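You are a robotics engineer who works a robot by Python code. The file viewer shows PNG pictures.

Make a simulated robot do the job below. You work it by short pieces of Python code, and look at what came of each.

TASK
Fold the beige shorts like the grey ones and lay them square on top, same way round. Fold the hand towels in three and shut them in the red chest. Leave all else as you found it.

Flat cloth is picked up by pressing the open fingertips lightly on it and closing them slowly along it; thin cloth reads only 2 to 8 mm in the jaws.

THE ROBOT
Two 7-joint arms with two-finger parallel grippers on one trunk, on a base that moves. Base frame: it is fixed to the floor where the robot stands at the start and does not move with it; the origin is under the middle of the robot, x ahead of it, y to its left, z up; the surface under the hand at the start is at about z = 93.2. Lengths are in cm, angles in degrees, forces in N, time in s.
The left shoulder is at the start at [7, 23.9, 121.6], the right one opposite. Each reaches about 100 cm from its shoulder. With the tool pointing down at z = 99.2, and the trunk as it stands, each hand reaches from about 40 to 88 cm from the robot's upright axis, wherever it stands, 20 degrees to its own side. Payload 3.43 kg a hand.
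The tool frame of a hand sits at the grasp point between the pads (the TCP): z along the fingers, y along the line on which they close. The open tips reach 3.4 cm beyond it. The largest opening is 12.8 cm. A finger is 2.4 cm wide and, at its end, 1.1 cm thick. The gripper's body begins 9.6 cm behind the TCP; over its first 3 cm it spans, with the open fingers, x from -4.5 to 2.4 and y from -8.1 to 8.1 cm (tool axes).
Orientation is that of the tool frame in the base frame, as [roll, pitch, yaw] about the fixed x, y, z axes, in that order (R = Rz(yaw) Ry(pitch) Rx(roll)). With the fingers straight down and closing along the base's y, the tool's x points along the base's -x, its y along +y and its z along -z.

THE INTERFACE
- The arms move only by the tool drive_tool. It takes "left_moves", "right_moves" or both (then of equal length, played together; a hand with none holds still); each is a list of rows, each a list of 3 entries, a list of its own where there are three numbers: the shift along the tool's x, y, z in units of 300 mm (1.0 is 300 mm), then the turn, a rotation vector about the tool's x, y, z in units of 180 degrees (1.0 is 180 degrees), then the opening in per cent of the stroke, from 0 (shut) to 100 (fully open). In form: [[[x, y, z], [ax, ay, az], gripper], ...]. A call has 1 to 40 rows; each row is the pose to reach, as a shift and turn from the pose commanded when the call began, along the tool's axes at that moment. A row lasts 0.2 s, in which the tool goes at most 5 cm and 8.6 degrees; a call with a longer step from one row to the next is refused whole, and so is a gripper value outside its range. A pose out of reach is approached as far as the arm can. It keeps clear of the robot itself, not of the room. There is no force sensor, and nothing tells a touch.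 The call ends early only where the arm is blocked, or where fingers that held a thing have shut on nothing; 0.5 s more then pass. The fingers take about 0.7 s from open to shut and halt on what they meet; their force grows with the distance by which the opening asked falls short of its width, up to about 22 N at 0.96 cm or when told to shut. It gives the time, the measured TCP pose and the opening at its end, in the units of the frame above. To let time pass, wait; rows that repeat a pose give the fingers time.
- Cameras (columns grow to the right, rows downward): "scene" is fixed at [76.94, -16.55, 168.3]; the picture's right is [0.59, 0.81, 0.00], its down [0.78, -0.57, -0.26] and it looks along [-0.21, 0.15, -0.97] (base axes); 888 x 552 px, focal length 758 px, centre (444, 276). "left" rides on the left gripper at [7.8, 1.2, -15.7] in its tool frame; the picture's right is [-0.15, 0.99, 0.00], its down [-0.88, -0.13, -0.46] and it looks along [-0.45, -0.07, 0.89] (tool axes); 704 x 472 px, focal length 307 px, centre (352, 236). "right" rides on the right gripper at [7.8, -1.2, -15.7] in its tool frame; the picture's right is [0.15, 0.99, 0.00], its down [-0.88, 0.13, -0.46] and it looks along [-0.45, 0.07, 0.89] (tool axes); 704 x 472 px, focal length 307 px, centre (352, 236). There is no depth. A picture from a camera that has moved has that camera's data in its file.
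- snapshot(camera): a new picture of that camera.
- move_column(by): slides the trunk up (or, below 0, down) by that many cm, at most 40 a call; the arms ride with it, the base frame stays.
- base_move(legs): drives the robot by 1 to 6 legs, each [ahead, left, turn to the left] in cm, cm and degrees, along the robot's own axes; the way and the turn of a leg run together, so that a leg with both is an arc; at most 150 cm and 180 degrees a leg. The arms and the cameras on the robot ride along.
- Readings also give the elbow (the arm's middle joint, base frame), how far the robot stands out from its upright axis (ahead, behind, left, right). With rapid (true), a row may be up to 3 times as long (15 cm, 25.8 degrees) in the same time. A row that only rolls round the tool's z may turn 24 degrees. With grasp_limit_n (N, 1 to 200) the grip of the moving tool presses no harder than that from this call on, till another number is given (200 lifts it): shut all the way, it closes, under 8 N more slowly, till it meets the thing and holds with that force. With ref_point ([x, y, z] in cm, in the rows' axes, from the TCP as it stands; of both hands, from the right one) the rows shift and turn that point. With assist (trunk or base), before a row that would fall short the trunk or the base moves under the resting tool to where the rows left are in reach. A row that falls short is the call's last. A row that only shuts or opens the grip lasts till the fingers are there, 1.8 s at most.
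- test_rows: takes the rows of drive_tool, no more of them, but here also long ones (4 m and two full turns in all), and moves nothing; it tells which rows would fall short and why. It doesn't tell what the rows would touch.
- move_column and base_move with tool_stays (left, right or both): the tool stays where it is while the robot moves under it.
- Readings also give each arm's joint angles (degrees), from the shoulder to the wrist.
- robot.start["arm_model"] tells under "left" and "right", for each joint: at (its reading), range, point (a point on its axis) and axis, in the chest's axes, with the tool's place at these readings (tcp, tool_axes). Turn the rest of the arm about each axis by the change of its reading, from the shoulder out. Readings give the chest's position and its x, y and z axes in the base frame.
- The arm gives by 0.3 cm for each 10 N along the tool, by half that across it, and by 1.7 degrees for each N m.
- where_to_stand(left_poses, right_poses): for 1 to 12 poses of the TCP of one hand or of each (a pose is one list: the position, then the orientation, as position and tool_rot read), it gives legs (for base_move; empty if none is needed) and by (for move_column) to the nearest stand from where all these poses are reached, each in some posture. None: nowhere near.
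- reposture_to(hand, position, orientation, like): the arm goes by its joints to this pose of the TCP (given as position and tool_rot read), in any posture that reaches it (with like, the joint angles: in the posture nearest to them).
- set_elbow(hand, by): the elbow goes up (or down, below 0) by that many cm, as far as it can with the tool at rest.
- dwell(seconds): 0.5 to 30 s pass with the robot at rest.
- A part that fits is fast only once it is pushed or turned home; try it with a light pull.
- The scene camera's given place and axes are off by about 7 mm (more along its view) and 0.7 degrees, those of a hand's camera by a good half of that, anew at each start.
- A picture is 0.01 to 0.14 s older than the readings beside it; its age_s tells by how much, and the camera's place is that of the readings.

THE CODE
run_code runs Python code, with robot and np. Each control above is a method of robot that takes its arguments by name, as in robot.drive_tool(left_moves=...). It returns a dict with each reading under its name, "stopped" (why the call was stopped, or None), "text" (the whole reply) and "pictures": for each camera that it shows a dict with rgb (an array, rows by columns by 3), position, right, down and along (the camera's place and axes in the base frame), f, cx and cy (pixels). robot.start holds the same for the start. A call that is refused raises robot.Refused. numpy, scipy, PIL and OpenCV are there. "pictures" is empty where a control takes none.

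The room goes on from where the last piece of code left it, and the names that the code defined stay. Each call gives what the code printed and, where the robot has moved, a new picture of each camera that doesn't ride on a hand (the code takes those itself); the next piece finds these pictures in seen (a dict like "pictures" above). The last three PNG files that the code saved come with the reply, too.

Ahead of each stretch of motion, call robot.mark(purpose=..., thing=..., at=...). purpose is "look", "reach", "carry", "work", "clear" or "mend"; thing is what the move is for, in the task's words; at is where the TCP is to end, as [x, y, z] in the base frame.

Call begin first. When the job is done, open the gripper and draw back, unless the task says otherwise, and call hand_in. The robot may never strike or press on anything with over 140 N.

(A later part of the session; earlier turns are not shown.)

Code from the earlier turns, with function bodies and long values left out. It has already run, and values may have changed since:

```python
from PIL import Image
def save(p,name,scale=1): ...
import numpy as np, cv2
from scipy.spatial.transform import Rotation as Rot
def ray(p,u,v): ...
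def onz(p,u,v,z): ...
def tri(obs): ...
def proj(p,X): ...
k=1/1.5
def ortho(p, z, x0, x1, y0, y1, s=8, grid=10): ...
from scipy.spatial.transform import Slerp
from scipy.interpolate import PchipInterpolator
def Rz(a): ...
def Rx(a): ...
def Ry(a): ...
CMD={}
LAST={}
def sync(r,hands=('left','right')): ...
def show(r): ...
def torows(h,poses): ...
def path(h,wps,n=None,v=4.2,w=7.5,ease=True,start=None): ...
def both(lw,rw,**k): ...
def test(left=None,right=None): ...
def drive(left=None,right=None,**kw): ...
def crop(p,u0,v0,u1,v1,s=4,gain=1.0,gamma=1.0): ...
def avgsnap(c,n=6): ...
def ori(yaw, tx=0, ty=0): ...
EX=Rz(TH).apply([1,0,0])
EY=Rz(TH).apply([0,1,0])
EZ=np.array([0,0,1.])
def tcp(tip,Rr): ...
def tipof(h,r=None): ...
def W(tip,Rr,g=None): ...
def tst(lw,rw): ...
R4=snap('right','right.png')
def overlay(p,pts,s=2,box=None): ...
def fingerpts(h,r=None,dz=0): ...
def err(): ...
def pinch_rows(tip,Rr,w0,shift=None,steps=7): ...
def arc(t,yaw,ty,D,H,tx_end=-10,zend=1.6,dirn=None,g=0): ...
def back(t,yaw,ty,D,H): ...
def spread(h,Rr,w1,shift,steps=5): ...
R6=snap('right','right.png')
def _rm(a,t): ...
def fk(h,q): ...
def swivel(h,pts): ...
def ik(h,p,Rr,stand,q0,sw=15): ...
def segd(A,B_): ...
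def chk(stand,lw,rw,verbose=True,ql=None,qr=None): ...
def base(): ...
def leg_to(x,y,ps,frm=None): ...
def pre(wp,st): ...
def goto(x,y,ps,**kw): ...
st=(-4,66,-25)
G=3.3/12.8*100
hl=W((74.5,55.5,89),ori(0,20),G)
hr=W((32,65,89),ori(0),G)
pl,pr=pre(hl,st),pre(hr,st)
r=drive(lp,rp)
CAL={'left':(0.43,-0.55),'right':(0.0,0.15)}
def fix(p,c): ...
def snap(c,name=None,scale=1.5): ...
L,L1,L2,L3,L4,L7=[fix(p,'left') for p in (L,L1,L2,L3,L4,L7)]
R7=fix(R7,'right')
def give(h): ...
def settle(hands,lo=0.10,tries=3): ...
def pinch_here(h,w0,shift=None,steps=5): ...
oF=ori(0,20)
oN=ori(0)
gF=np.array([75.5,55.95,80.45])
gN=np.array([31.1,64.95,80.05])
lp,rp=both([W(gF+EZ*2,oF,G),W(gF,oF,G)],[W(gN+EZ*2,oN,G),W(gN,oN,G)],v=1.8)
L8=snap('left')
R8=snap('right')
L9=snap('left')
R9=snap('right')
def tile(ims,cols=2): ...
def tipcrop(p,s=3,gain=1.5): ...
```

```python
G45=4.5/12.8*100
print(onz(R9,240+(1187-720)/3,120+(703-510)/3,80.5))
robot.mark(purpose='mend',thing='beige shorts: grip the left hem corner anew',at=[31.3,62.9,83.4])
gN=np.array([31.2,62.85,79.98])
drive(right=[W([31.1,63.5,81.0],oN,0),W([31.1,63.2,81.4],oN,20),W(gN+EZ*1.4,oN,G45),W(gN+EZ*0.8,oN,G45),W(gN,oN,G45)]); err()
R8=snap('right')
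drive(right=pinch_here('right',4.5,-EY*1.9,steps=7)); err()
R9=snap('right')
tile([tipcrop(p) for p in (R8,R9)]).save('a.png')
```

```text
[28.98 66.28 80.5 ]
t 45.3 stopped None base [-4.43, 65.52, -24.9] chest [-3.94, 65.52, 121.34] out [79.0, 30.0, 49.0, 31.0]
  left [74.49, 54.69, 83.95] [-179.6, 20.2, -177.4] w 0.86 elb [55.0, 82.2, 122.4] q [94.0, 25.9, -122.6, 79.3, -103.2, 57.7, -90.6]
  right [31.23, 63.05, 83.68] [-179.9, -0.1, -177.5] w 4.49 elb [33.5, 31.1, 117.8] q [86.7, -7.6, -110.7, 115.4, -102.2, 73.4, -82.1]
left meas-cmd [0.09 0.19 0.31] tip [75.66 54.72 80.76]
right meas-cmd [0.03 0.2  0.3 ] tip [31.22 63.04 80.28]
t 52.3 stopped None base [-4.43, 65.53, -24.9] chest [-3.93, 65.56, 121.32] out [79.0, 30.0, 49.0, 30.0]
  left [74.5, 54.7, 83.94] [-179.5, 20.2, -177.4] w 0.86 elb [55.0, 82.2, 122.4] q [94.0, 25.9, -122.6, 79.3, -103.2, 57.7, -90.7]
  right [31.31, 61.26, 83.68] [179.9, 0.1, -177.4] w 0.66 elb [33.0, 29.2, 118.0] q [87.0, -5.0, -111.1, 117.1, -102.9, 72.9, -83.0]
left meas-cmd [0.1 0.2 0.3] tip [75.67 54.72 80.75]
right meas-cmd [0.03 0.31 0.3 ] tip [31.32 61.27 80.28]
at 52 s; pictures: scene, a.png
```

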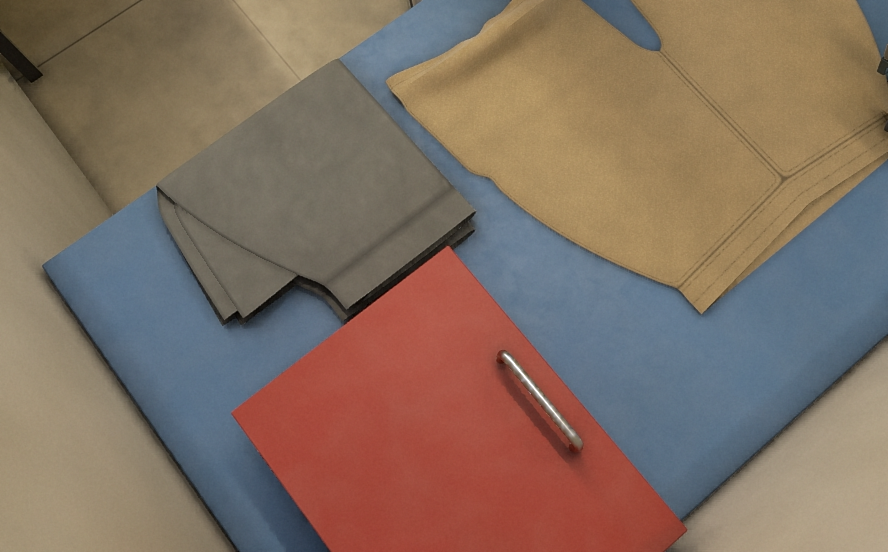

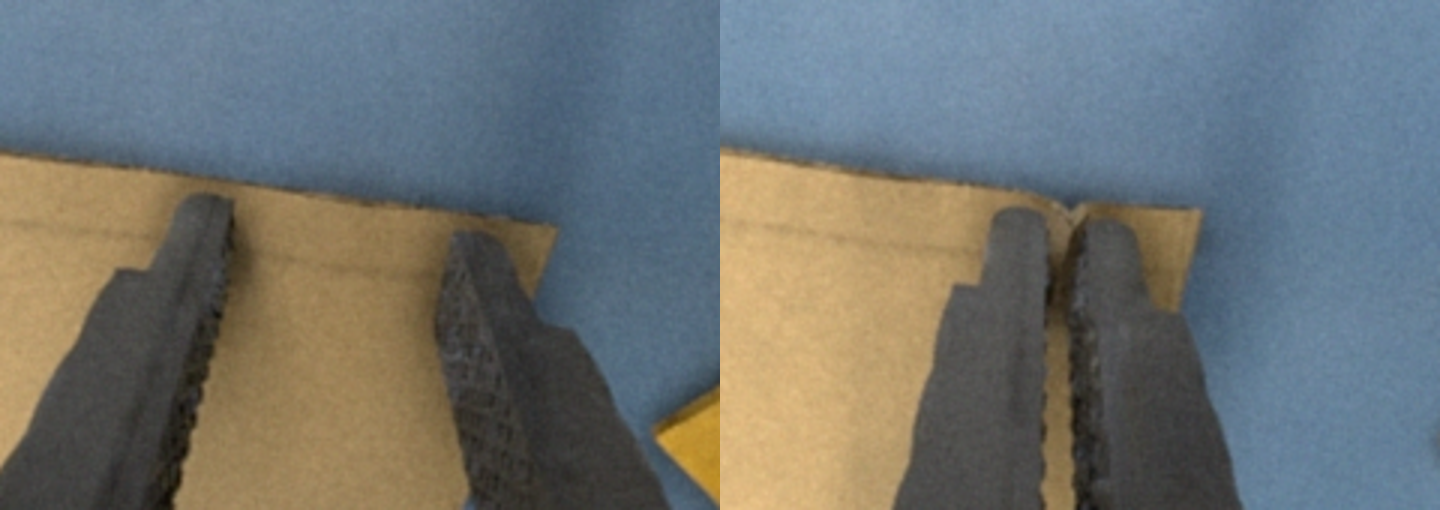

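```python
Z0=80.3
robot.mark(purpose='work',thing='beige shorts: fold the left half over the right',at=[33.9,13,85])
fw=[W((75.6,53.9,Z0+1.8),oF,0),W((75.7,51,Z0+5.8),oF,0),W((75.9,46,Z0+11),oF,0),W((76.1,41.5,Z0+14.2),oF,0),W((76.2,38.5,Z0+15),oF,0)]
nw=[W((31.2,60.2,Z0+2.5),oN,0),W((31.4,56,Z0+8.6),oN,0),W((31.9,48,Z0+17.3),oN,0),W((32.3,41,Z0+22.8),oN,0),W((32.6,36.4,Z0+24),oN,0)]
def both_sync(lw,rw,v=3.0,w=7.5,ease=0.35):
    """both hands pass their k-th waypoints at the same time"""
    Ws={}
    for h,wps in (('left',lw),('right',rw)):
        Wl=[list(CMD[h])]
        for wp in wps:
            wp=list(wp)+[None]*(3-len(wp))
            Wl.append([np.array(wp[0],float) if wp[0] is not None else Wl[-1][0], wp[1] if wp[1] is not None else Wl[-1][1], wp[2] if wp[2] is not None else Wl[-1][2]])
        Ws[h]=Wl
    d=np.max([[max(np.linalg.norm(b[0]-a[0])/v,np.degrees((a[1].inv()*b[1]).magnitude())/w,0.3) for a,b in zip(Wl,Wl[1:])] for Wl in Ws.values()],0)
    T=np.r_[0,np.cumsum(d)]; m=int(np.ceil(T[-1]*1.1))
    while True:
        s=np.arange(1,m+1)/m; s=s-ease*np.sin(2*np.pi*s)/(2*np.pi); t=np.clip(s*T[-1],0,T[-1]); out={};ok=True
        for h,Wl in Ws.items():
            ip=PchipInterpolator(T,np.array([a[0] for a in Wl])); sl=Slerp(T,Rot.concatenate([a[1] for a in Wl]))
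            out[h]=[(ip(a),sl(a),float(np.interp(a,T,[x[2] for x in Wl]))) for a in t]; al=[CMD[h]]+out[h]
            ok&=all(np.linalg.norm(b[0]-a[0])<4.9 and np.degrees((a[1].inv()*b[1]).magnitude())<8.4 for a,b in zip(al,al[1:]))
        if ok: return out['left'],out['right']
        m+=1
def ok(r): return 'every row is in reach' in r['text']
lp,rp=both_sync(fw,nw,v=2.6); print(len(lp))
if ok(test(lp,rp)):
    r=drive(lp,rp)
    L9=snap('left','left.png'); R9=snap('right','right.png')
```

```text
16
every row is in reach
t 56.5 stopped None base [-4.43, 65.53, -24.9] chest [-3.86, 65.27, 121.31] out [86.0, 30.0, 35.0, 51.0]
  left [75.01, 38.57, 98.5] [-179.7, 20.0, -177.5] w 0.51 elb [51.6, 68.5, 127.1] q [99.4, 7.1, -113.3, 55.1, -89.3, 71.7, -103.3]
  right [32.64, 36.48, 107.71] [-179.8, -0.2, -177.8] w 0.66 elb [15.8, 7.4, 133.5] q [109.1, 32.5, -95.0, 125.2, -74.0, 85.5, -115.8]
at 57 s; pictures: scene, left.png, right.png
```

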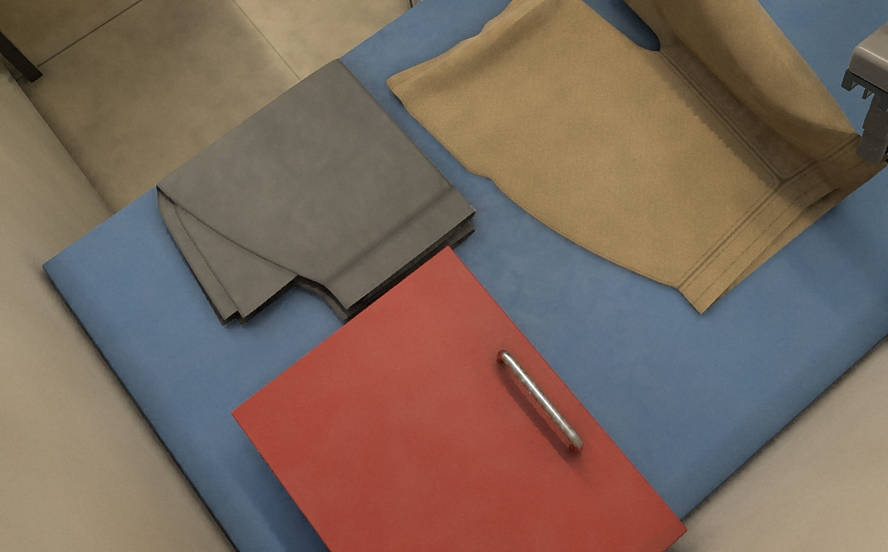

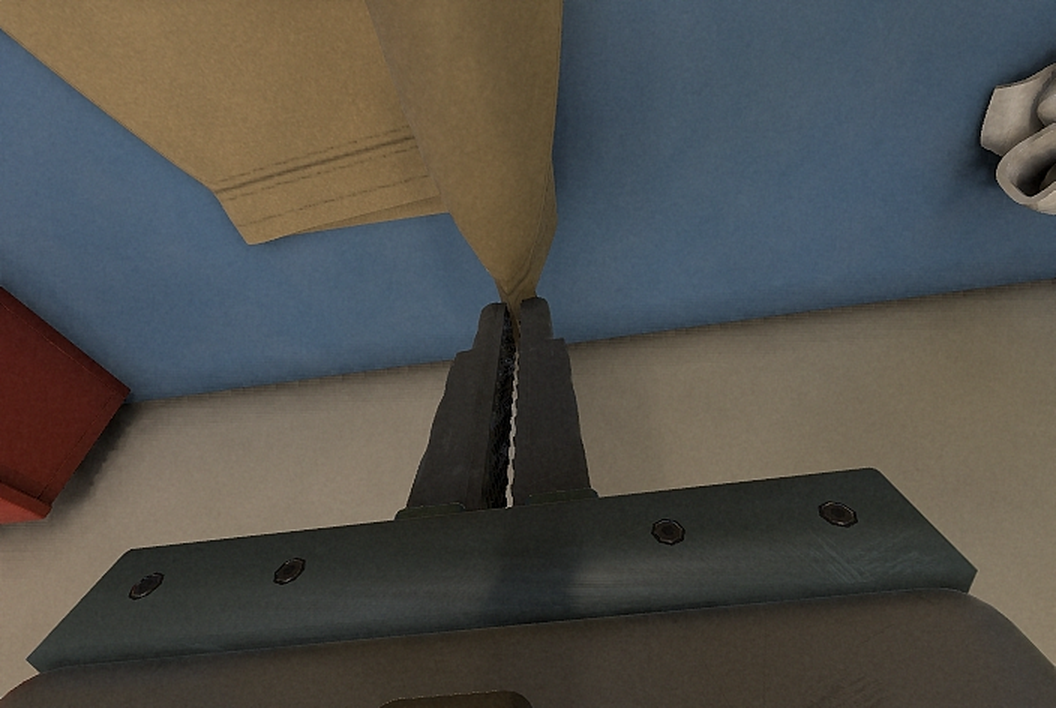

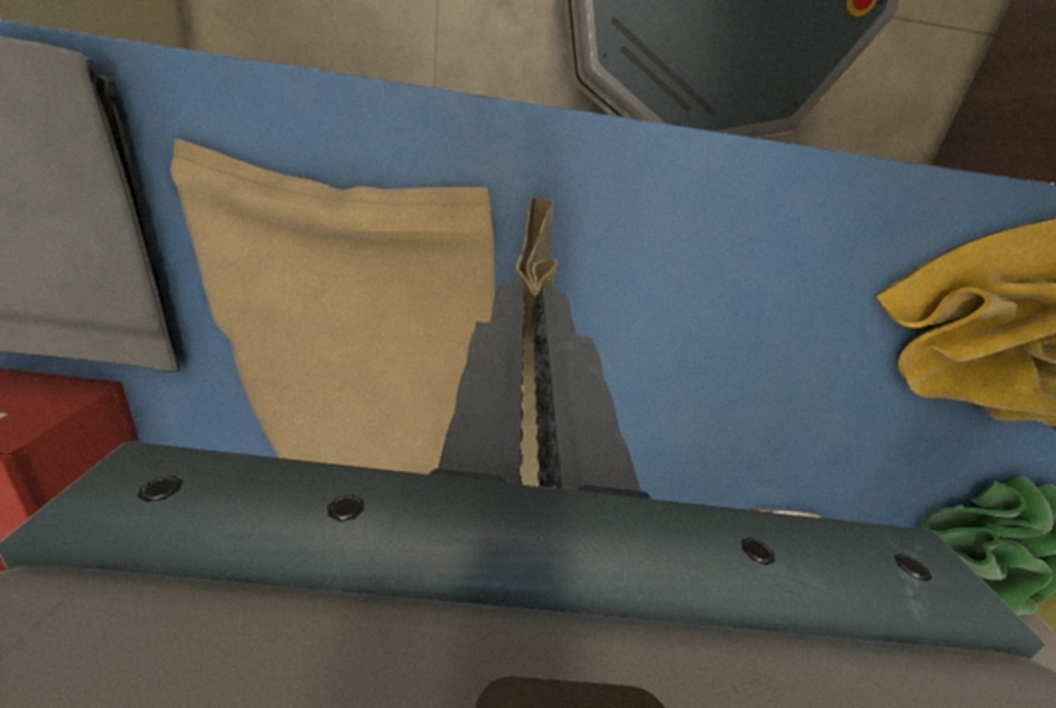

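```python
r=goto(-6,42,-26,tool_stays='both')
fw=[W((76.3,36.5,Z0+14.3),oF,0),W((76.5,32.8,Z0+11.2),oF,0),W((76.7,28,Z0+6.4),ori(0,20,6),0),W((76.9,24.0,Z0+2.0),ori(0,20,12),0)]
nw=[W((32.8,33,Z0+22.6),oN,0),W((33.1,27,Z0+17),oN,0),W((33.6,19,Z0+8.8),ori(0,0,6),0),W((34.0,12.8,Z0+1.7),ori(0,0,12),0)]
lp,rp=both_sync(fw,nw,v=2.4); print(len(lp))
if not r['stopped'] and ok(test(lp,rp)):
    r=drive(lp,rp)
    L9=snap('left','left.png'); R9=snap('right','right.png')
```

```text
t 63.0 stopped None base [-5.93, 41.83, -26.6] chest [-5.45, 41.8, 121.32] out [77.0, 30.0, 58.0, 30.0]
  left [75.06, 38.1, 98.42] [-179.9, 20.0, -177.9] w 0.51 elb [52.3, 67.1, 130.5] q [107.8, 38.8, -120.2, 88.2, -95.9, 66.9, -100.7]
  right [32.65, 36.33, 107.69] [-180.0, -0.1, -177.9] w 0.66 elb [27.2, 3.3, 136.4] q [110.8, -1.3, -91.6, 114.2, -71.9, 79.9, -94.9]
16
every row is in reach
t 67.4 stopped None base [-5.93, 41.84, -26.6] chest [-5.56, 41.56, 121.26] out [85.0, 30.0, 38.0, 53.0]
  left [75.73, 23.21, 85.48] [167.3, 19.5, 178.3] w 0.51 elb [51.2, 45.5, 120.0] q [90.5, 10.2, -120.8, 52.7, -94.4, 70.8, -105.8]
  right [33.9, 11.96, 85.33] [168.2, 0.3, -177.4] w 0.66 elb [13.7, -18.1, 118.8] q [87.8, 33.3, -108.1, 115.8, -93.5, 63.8, -127.3]
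at 67 s; pictures: scene, left.png, right.png
```

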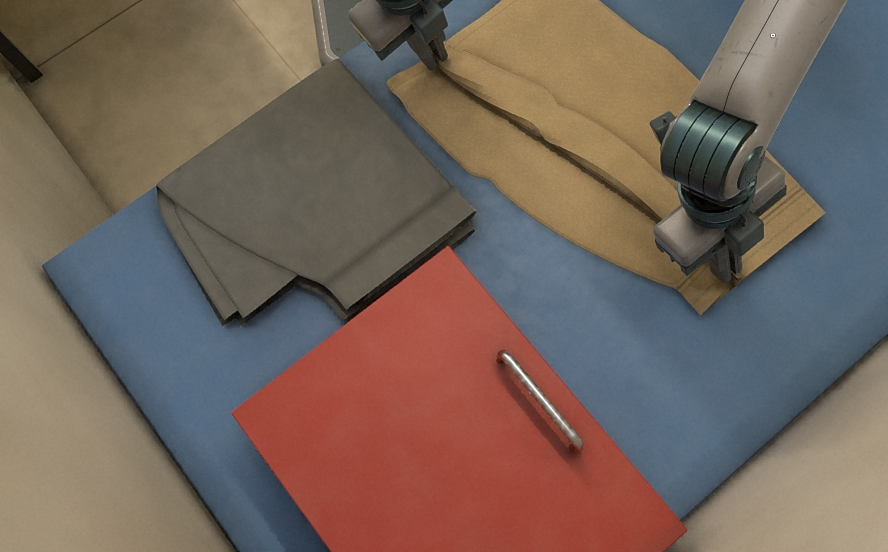

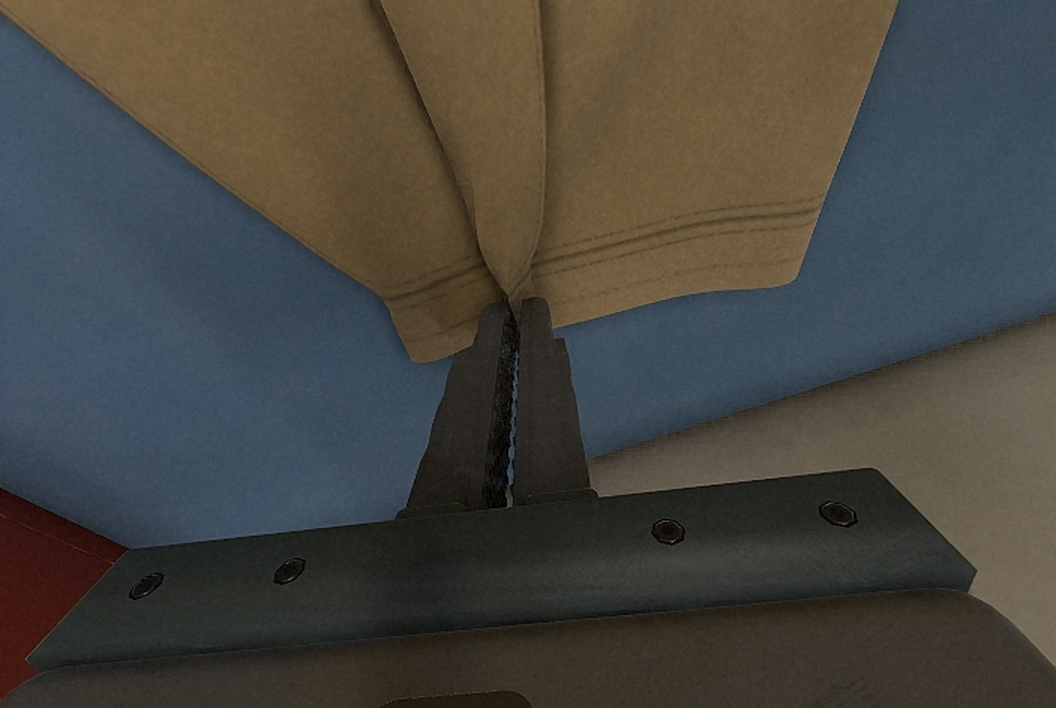

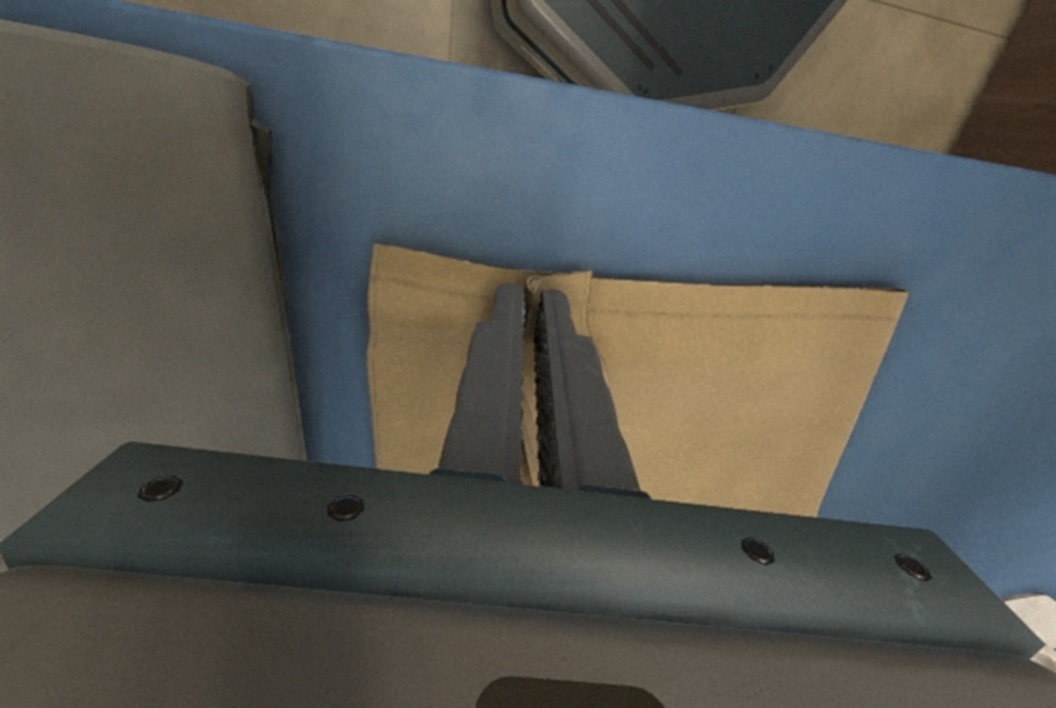

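```python
robot.mark(purpose='work',thing='beige shorts: let the side edge fall flat',at=[34,12,85])
G5=5/12.8*100
def seq(tips,oris,gs): return [W(t,o,g) for t,o,g in zip(tips,oris,gs)]
lp=seq([(76.9,24,82.3),(76.9,24.1,82.3),(76.9,24.2,82.2),(76.9,24.2,82.1)],[ori(0,20,8),ori(0,20,4),ori(0,20,0),ori(0,20,-3)],[12,24,34,G5])
rp=seq([(34,12.8,82.0),(34,12.9,82.0),(34,13.0,81.9),(34,13.1,81.8)],[ori(0,0,8),ori(0,0,4),ori(0,0,0),ori(0,0,-3)],[12,24,36,45])
drive(lp,rp)
L9=snap('left','left.png'); R9=snap('right','right.png')
```

```text
t 68.8 stopped None base [-5.93, 41.84, -26.6] chest [-5.54, 41.6, 121.26] out [85.0, 30.0, 45.0, 46.0]
  left [75.77, 24.25, 85.32] [-177.2, 20.1, -176.4] w 5.03 elb [53.2, 53.0, 121.1] q [91.8, 20.6, -118.1, 66.8, -98.5, 58.4, -97.3]
  right [33.97, 13.15, 85.23] [-177.2, 0.2, -177.6] w 5.77 elb [19.1, -13.9, 120.7] q [90.9, 24.1, -111.9, 118.2, -101.5, 73.3, -112.7]
at 69 s; pictures: scene, left.png, right.png
```

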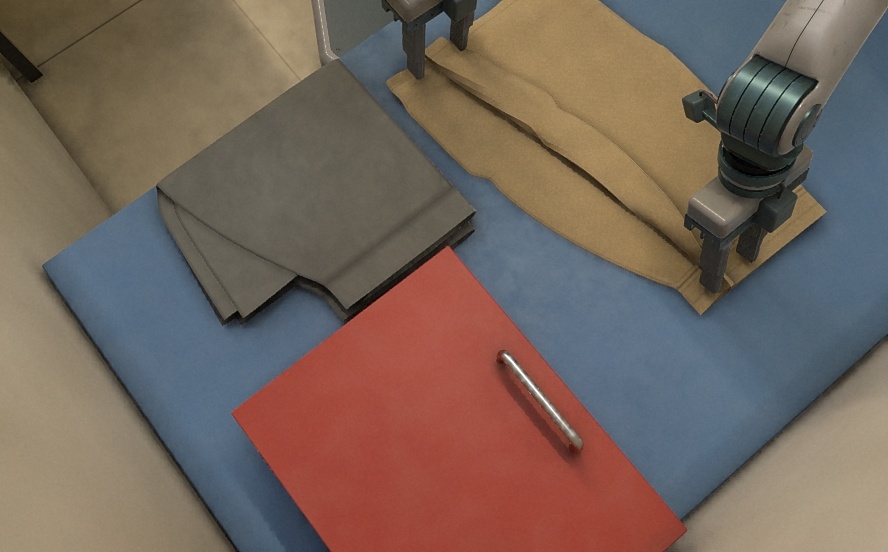

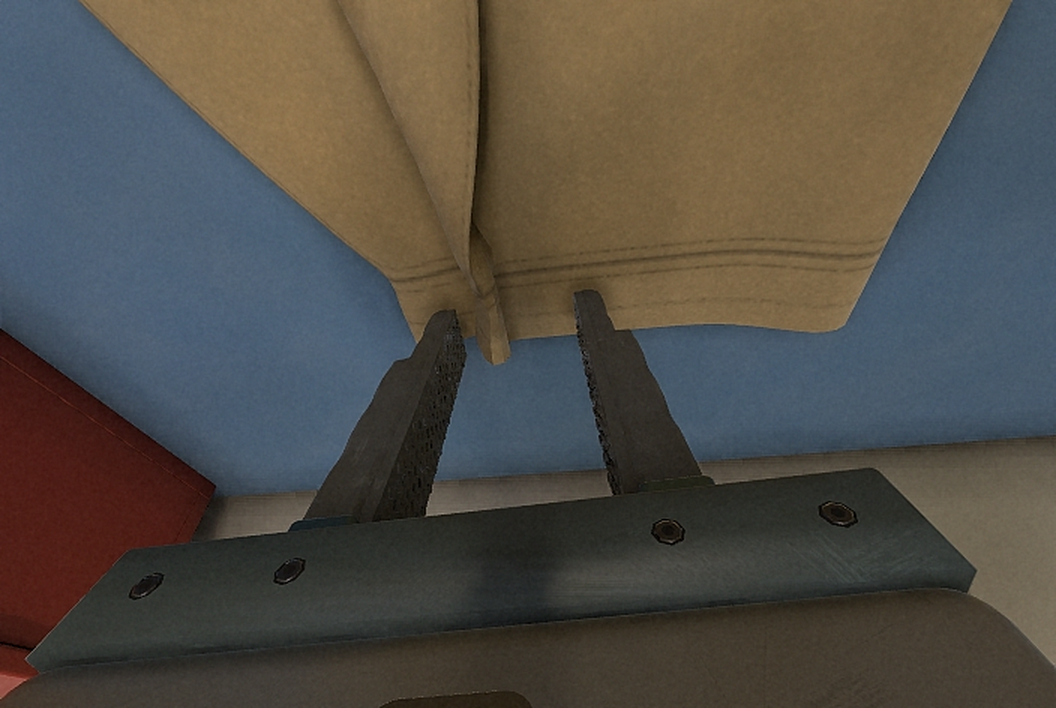

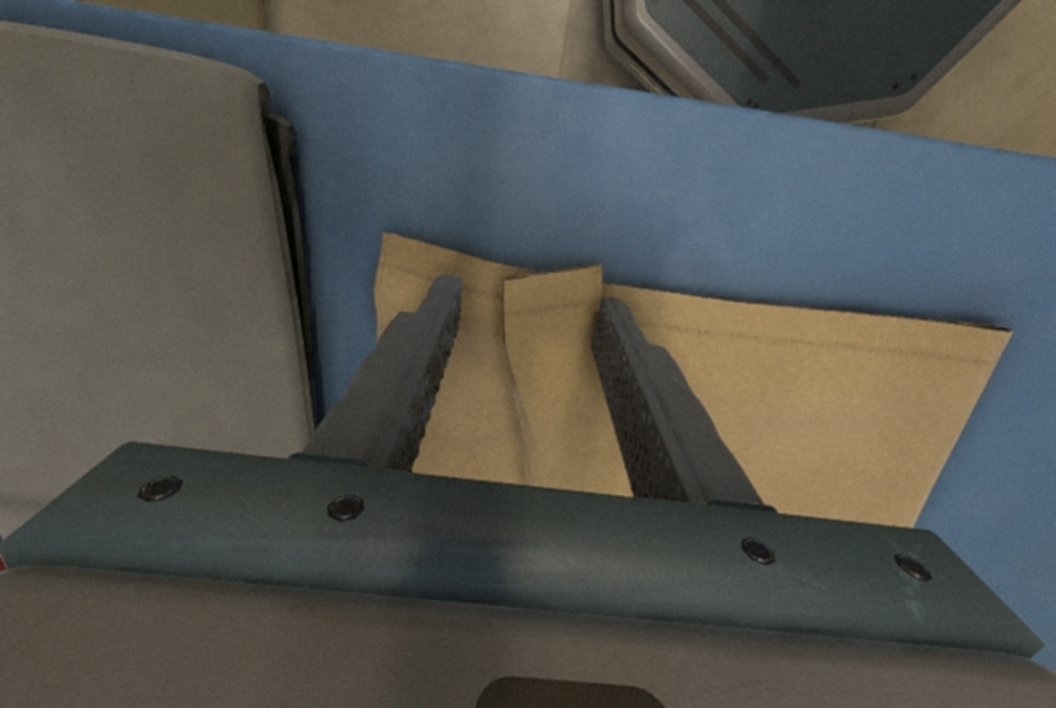

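```python
def FT(tip,Rr,w,side):
    """pose with the pad's tip edge of one finger (side=+1: tool +y) at tip; w opening in cm"""
    return (np.array(tip,float)-Rr.apply([0,side*w/2,3.4]),Rr,w/12.8*100)
robot.mark(purpose='work',thing='beige shorts: stroke the side edge flat',at=[34.5,6,86])
fw=[FT((76.6,27.2,82.1),ori(0,20,-15),6,1),FT((76.6,26,82.1),ori(0,20,-28),7,1),FT((76.7,19.6,82.1),ori(0,20,-28),7,1)]
nw=[FT((34.2,16.8,81.5),ori(0,0,-18),7,1),FT((34.3,15.3,81.5),ori(0,0,-33),8.5,1),FT((34.6,7.0,81.5),ori(0,0,-33),8.5,1)]
lp,rp=both_sync(fw,nw,v=1.6,w=6); print(len(lp))
if ok(test(lp,rp)):
    r=drive(lp,rp); err()
    L9=snap('left','left.png'); R9=snap('right','right.png')
```

```text
12
every row is in reach
t 72.2 stopped None base [-5.93, 41.84, -26.6] chest [-5.52, 41.64, 121.2] out [88.0, 30.0, 49.0, 40.0]
  left [75.63, 17.96, 86.56] [-150.8, 17.6, -167.9] w 7.02 elb [53.6, 56.8, 118.8] q [88.3, 26.0, -111.8, 71.9, -104.3, 37.9, -88.4]
  right [34.59, 5.17, 86.63] [-147.0, 0.3, -177.6] w 8.54 elb [23.6, -8.6, 124.9] q [97.4, 14.3, -124.0, 116.8, -107.7, 90.1, -103.4]
left meas-cmd [ 0.03 -0.   -0.  ] tip [76.86 16.53 83.73]
right meas-cmd [-0.08 -0.12 -0.04] tip [34.68  3.32 83.78]
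at 72 s; pictures: scene, left.png, right.png
```

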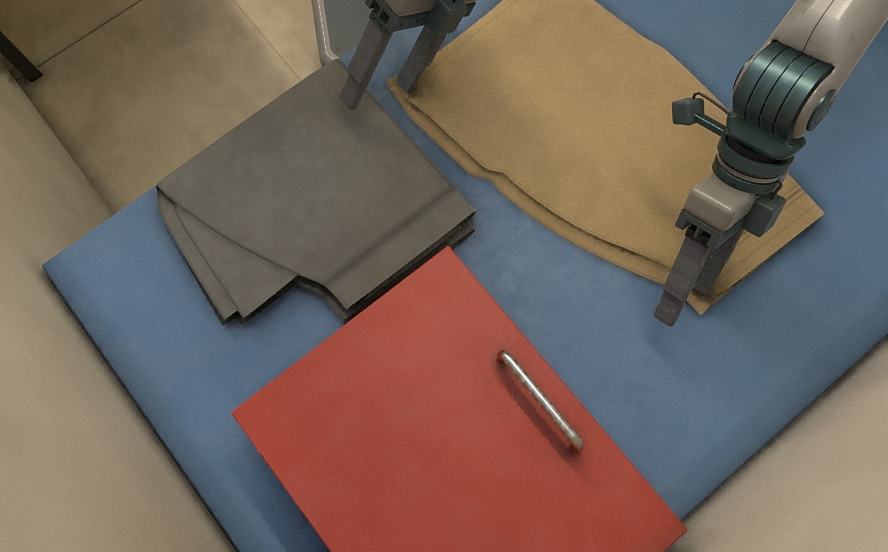

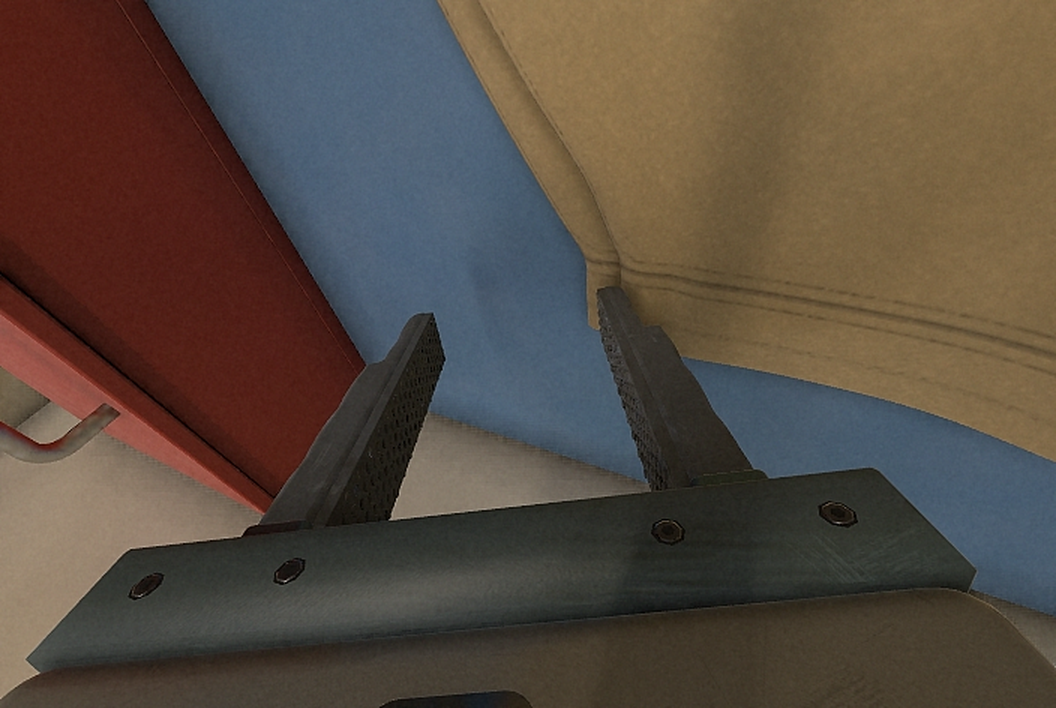

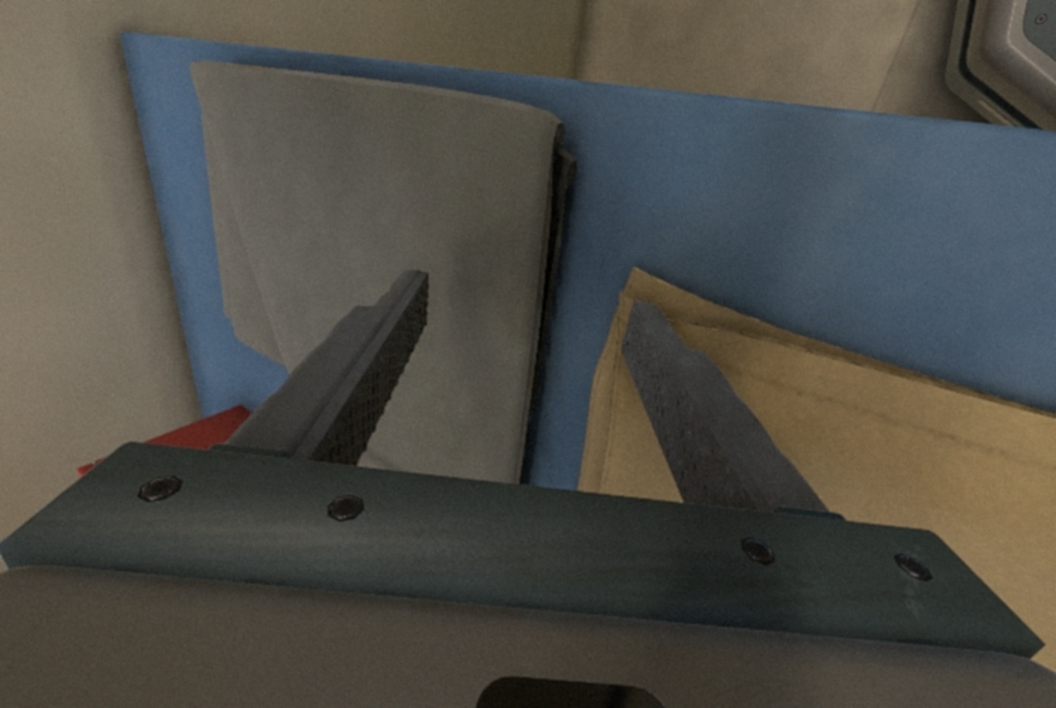

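```python
oL=ori(90,0,-7); oR=ori(-90,0,7); G6=6/12.8*100
cL=np.array([51.3,33.3,80.5]); cR=np.array([52.1,13.0,80.5])
st=(*base(),121.3)
lw=[W(cL+EZ*5,oL),W(cL,oL),W(cL+EZ*31,oL),W((55.5,0.5,110),oL),W((45,0,99),ori(90,10,-7)),W((30.5,-0.7,85.5),ori(90,20,-7)),W((24,-0.7,87),ori(90,10,-7))]
rw=[W(cR+EZ*5,oR),W(cR,oR),W(cR+EZ*31,oR),W((56.3,-19.8,110),oR),W((45.8,-20.3,99),ori(-90,10,7)),W((31.3,-21,85.5),ori(-90,20,7)),W((24.8,-21,87),ori(-90,10,7))]
chk(st,lw,rw)
for p_,uv in ((R6,(90,345)),(R6,(48,110)),(R4,(75,346)),(R4,(28,106))): print('rack foot',onz(p_,uv[0]*k,uv[1]*k,0))
lp,rp=both_sync([W((73,21,88),ori(15,15,-15),50),W((60,31,90),ori(60,5,-7),G6),W(cL+EZ*6,oL,G6)],
                [W((36,5,88.5),ori(-12,0,-18),60),W((45,9,90),ori(-58,0,0),G6),W(cR+EZ*6,oR,G6)],v=4)
print(len(lp)); test(lp,rp)
```

```text
L e0.0 q[  95   42 -112  114  -96   65   12] elb[ 53.  69. 123.] R e0.0 q[  91   13 -107   77  -79   70  -57] elb[ 24.  -7. 121.] gap 21
L e0.0 q[  89   41 -112  112 -101   63   12] elb[ 53.  68. 120.] R e0.0 q[  87   12 -109   75  -81   67  -58] elb[ 25.  -7. 118.] gap 21
L e0.0 q[ 121   41 -106  110  -67   81    4] elb[ 49.  70. 138.] R e0.0 q[111  12 -99  73 -63  88 -60] elb[ 22.  -6. 136.] gap 21
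L e0.0 q[106  -6 -99  43 -69  88 -13] elb[ 44.  35. 133.] R e2.6 q[ 103    9 -111   10  -64  100 -117] elb[ 25.  -4. 130.] gap 20
L e0.0 q[ 101   -4 -101   76  -88   79   19] elb[ 45.  36. 129.] R e8.0 q[  95   13 -144    5  -25   97 -129] elb[ 24.  -8. 122.] gap 20
L e0.0 q[  91  -17 -108   87 -107   81   49] elb[ 39.  28. 121.] R e17.6 q[  80   26 -144    5  -11   92 -148] elb[ 16. -15. 112.] gap 16
L e0.0 q[  93  -18 -105   90  -99   77   50] elb[ 39.  28. 123.] R e18.9 q[  82   28 -144    5  -20  101 -146] elb[ 15. -16. 113.] gap 15
rack foot [-62.44 -43.13   0.  ]
rack foot [-63.33   8.26   0.  ]
rack foot [-62.03 -42.94   0.  ]
rack foot [-63.15   8.15   0.  ]
17
every row is in reach
at 72 s; pictures: scene
```

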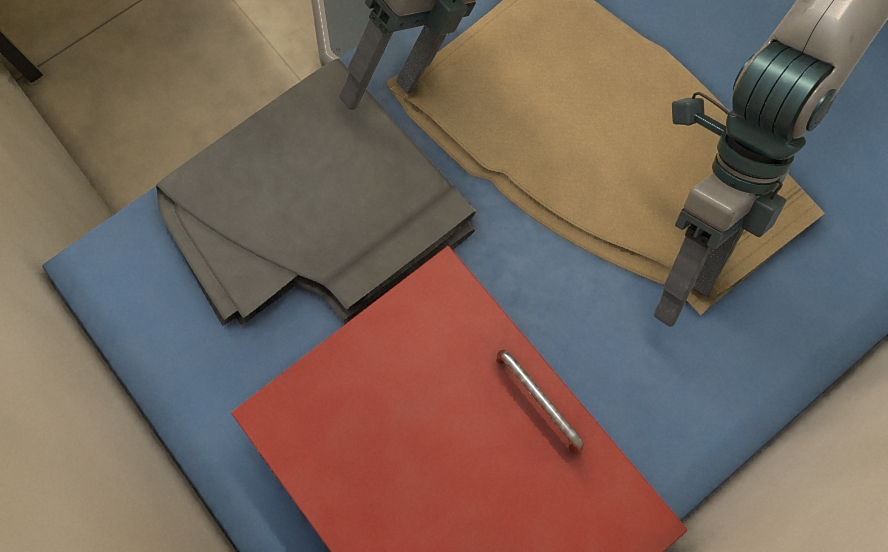

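```python
robot.mark(purpose='reach',thing='beige shorts, at the cross-fold line',at=tcp(cR,oR).tolist())
drive(lp,rp)
L9=snap('left'); R9=snap('right'); S9=snap('scene')
tile([ortho(p,80.9,25,85,0,45,s=13,grid=5) for p in (S9,L9,R9)],3).save('a.png')
```

```text
t 76.4 stopped None base [-5.93, 41.84, -26.6] chest [-5.52, 41.69, 121.21] out [73.0, 30.0, 58.0, 39.0]
  left [51.16, 33.73, 89.87] [180.0, -7.0, -87.7] w 6.12 elb [52.8, 68.4, 125.4] q [99.3, 41.2, -115.4, 116.0, -94.0, 62.8, 13.1]
  right [52.06, 12.54, 89.92] [-179.9, -7.0, 92.4] w 6.04 elb [24.1, -8.2, 121.0] q [90.8, 14.3, -103.5, 80.0, -81.2, 72.9, -55.1]
at 76 s; pictures: scene, a.png
```

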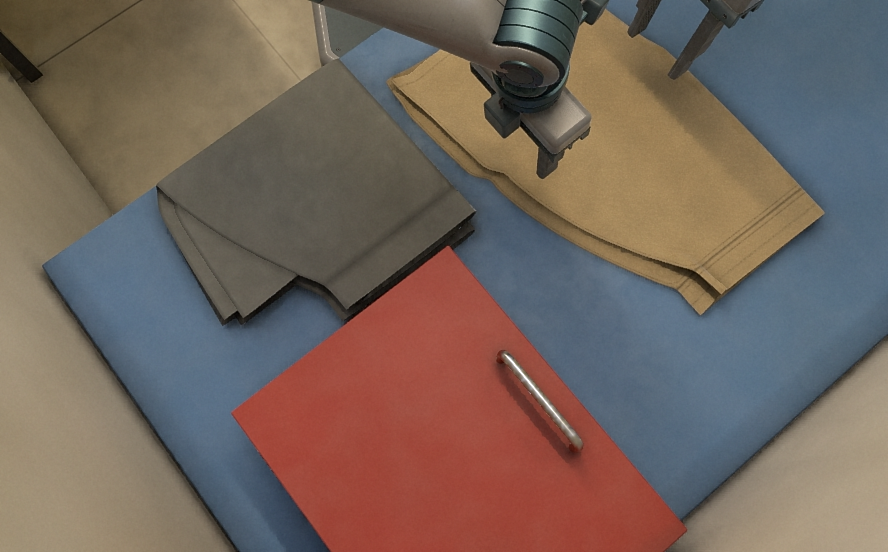

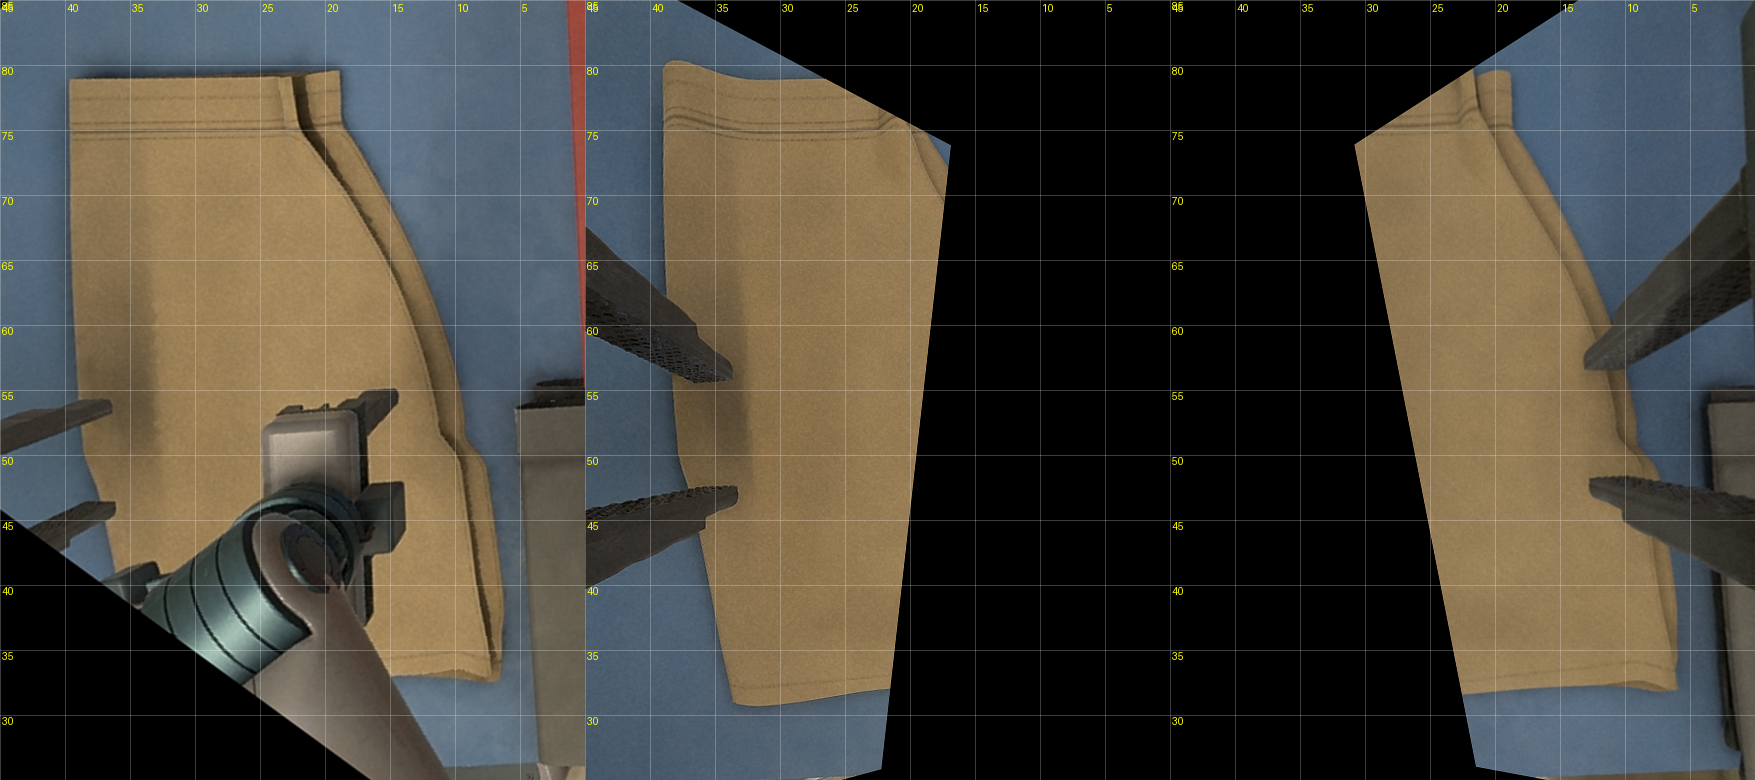

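```python
cL=np.array([51.45,34.0,80.25]); cR=np.array([51.95,13.1,80.25])
lp,rp=both_sync([W(cL+EZ*2,oL,G6),W(cL,oL,G6)],[W(cR+EZ*2,oR,G6),W(cR,oR,G6)],v=1.8)
drive(lp,rp); settle(['left','right'],lo=0.17); err()
robot.mark(purpose='work',thing='beige shorts: pinch along the cross fold',at=tcp(cR,oR).tolist())
def pinch_sym(h,w0,steps=8,shift=(0,0,0)):
    p,Rr,g=CMD[h]; ws=np.r_[np.linspace(w0,0,steps+1)[1:],0]; fr=np.r_[np.linspace(0,1,steps+1)[1:],1]
    return [(p+np.array(shift)*f,Rr,w/12.8*100) for w,f in zip(ws,fr)]
drive(pinch_sym('left',6),pinch_sym('right',6)); err()
L9=snap('left','left.png'); R9=snap('right','right.png')
```

```text
t 78.0 stopped None base [-5.93, 41.84, -26.6] chest [-5.68, 41.75, 121.29] out [73.0, 30.0, 58.0, 39.0]
  left [51.36, 34.36, 83.95] [-179.6, -7.0, -87.9] w 5.97 elb [53.1, 67.8, 122.0] q [93.6, 40.5, -118.0, 113.6, -100.6, 58.8, 13.8]
  right [51.96, 12.65, 83.93] [180.0, -6.8, 92.6] w 6.04 elb [24.4, -7.5, 117.3] q [85.8, 13.1, -105.3, 77.2, -84.7, 69.2, -56.1]
give {'left': np.float64(0.33), 'right': np.float64(0.31)}
left meas-cmd [-0.07 -0.05  0.33] tip [51.4  33.95 80.58]
right meas-cmd [-0.01 -0.04  0.31] tip [51.94 13.05 80.55]
t 81.3 stopped None base [-5.93, 41.84, -26.6] chest [-5.66, 41.74, 121.28] out [72.0, 30.0, 58.0, 39.0]
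  left [51.38, 34.3, 84.05] [-179.9, -7.1, -87.9] w 0.86 elb [53.1, 67.9, 122.0] q [93.6, 40.7, -117.7, 113.5, -100.1, 58.7, 13.4]
  right [51.91, 12.71, 83.95] [179.6, -7.0, 92.5] w 1.13 elb [24.3, -7.7, 117.3] q [85.8, 13.4, -105.2, 77.8, -85.0, 68.8, -55.7]
left meas-cmd [-0.05 -0.11  0.43] tip [51.4  33.88 80.68]
right meas-cmd [-0.06  0.02  0.33] tip [51.92 13.12 80.58]
at 81 s; pictures: scene, left.png, right.png
```

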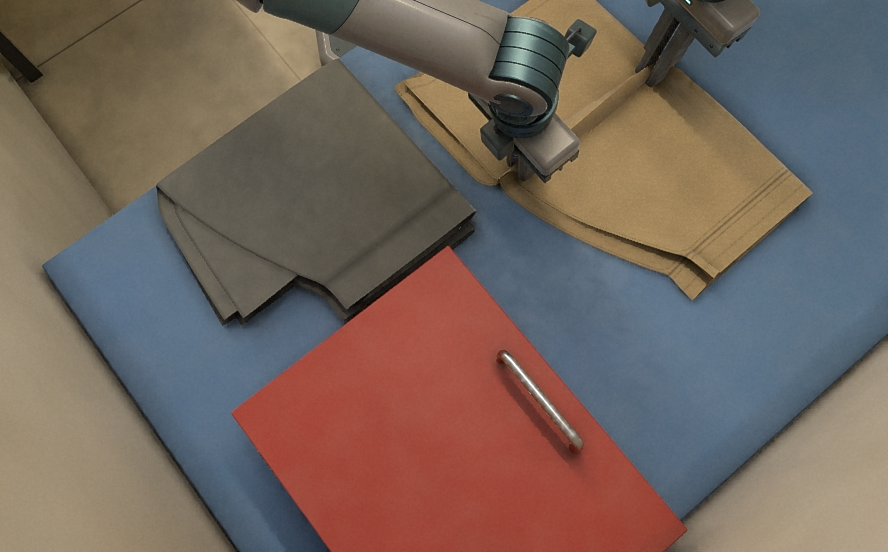

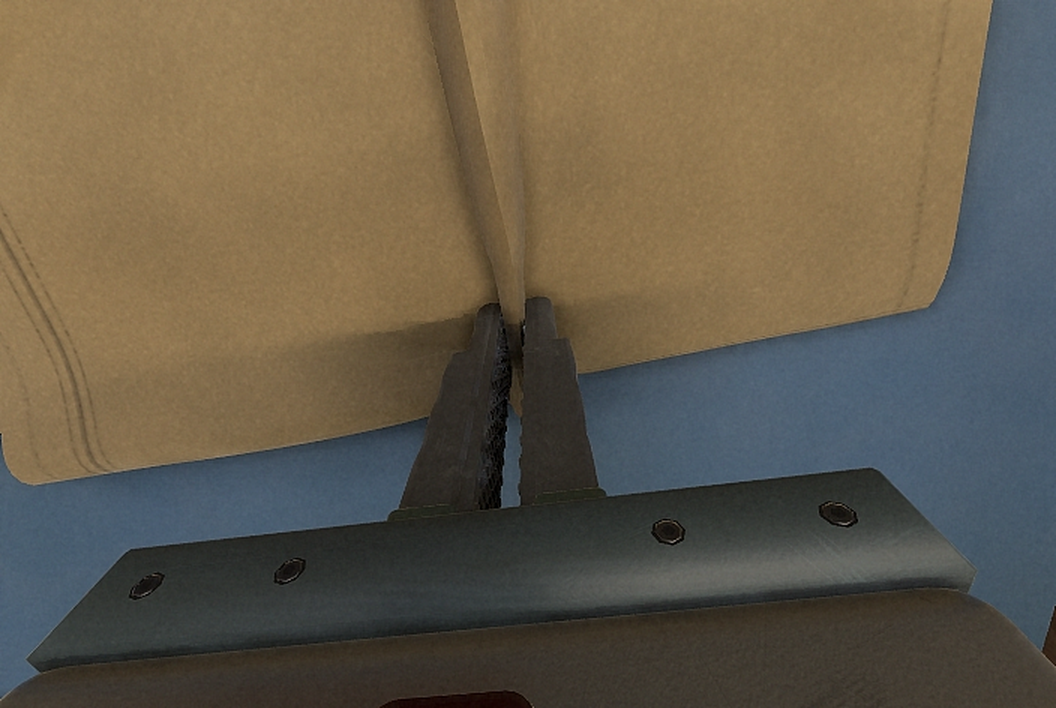

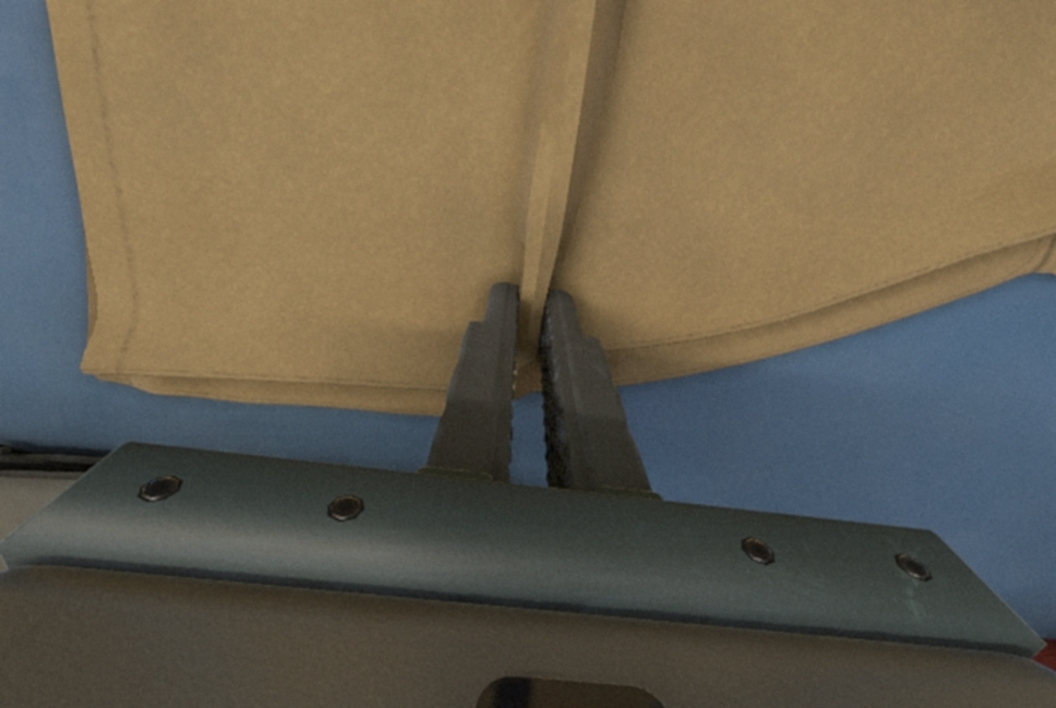

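```python
robot.mark(purpose='carry',thing='beige shorts to the grey ones',at=[31,-21,88.5])
oL2=ori(90,8,-7); oR2=ori(-90,8,7)
lp,rp=both_sync([W(cL+EZ*3,oL,0),W(cL+EZ*14,oL,0),W(cL+EZ*30-EX*2,oL2,0)],[W(cR+EZ*3,oR,0),W(cR+EZ*14,oR,0),W(cR+EZ*30-EX*2,oR2,0)],v=2.4)
if ok(test(lp,rp)):
    drive(lp,rp); err()
    L9=snap('left','left.png'); R9=snap('right','right.png')
```

```text
every row is in reach
t 84.6 stopped None base [-5.93, 41.84, -26.6] chest [-5.58, 41.69, 121.3] out [69.0, 30.0, 58.0, 43.0]
  left [48.82, 34.26, 113.54] [-172.2, -7.1, -87.7] w 0.82 elb [48.6, 70.8, 138.9] q [122.6, 41.9, -105.1, 121.2, -75.4, 79.5, 15.4]
  right [49.44, 12.54, 113.56] [172.0, -7.0, 92.2] w 1.05 elb [19.1, -10.9, 134.6] q [109.1, 20.8, -94.2, 90.6, -72.4, 81.7, -48.5]
left meas-cmd [-0.14 -0.05 -0.05] tip [ 49.3   33.86 110.2 ]
right meas-cmd [-0.06 -0.05 -0.03] tip [ 49.9   12.97 110.22]
at 85 s; pictures: scene, left.png, right.png
```

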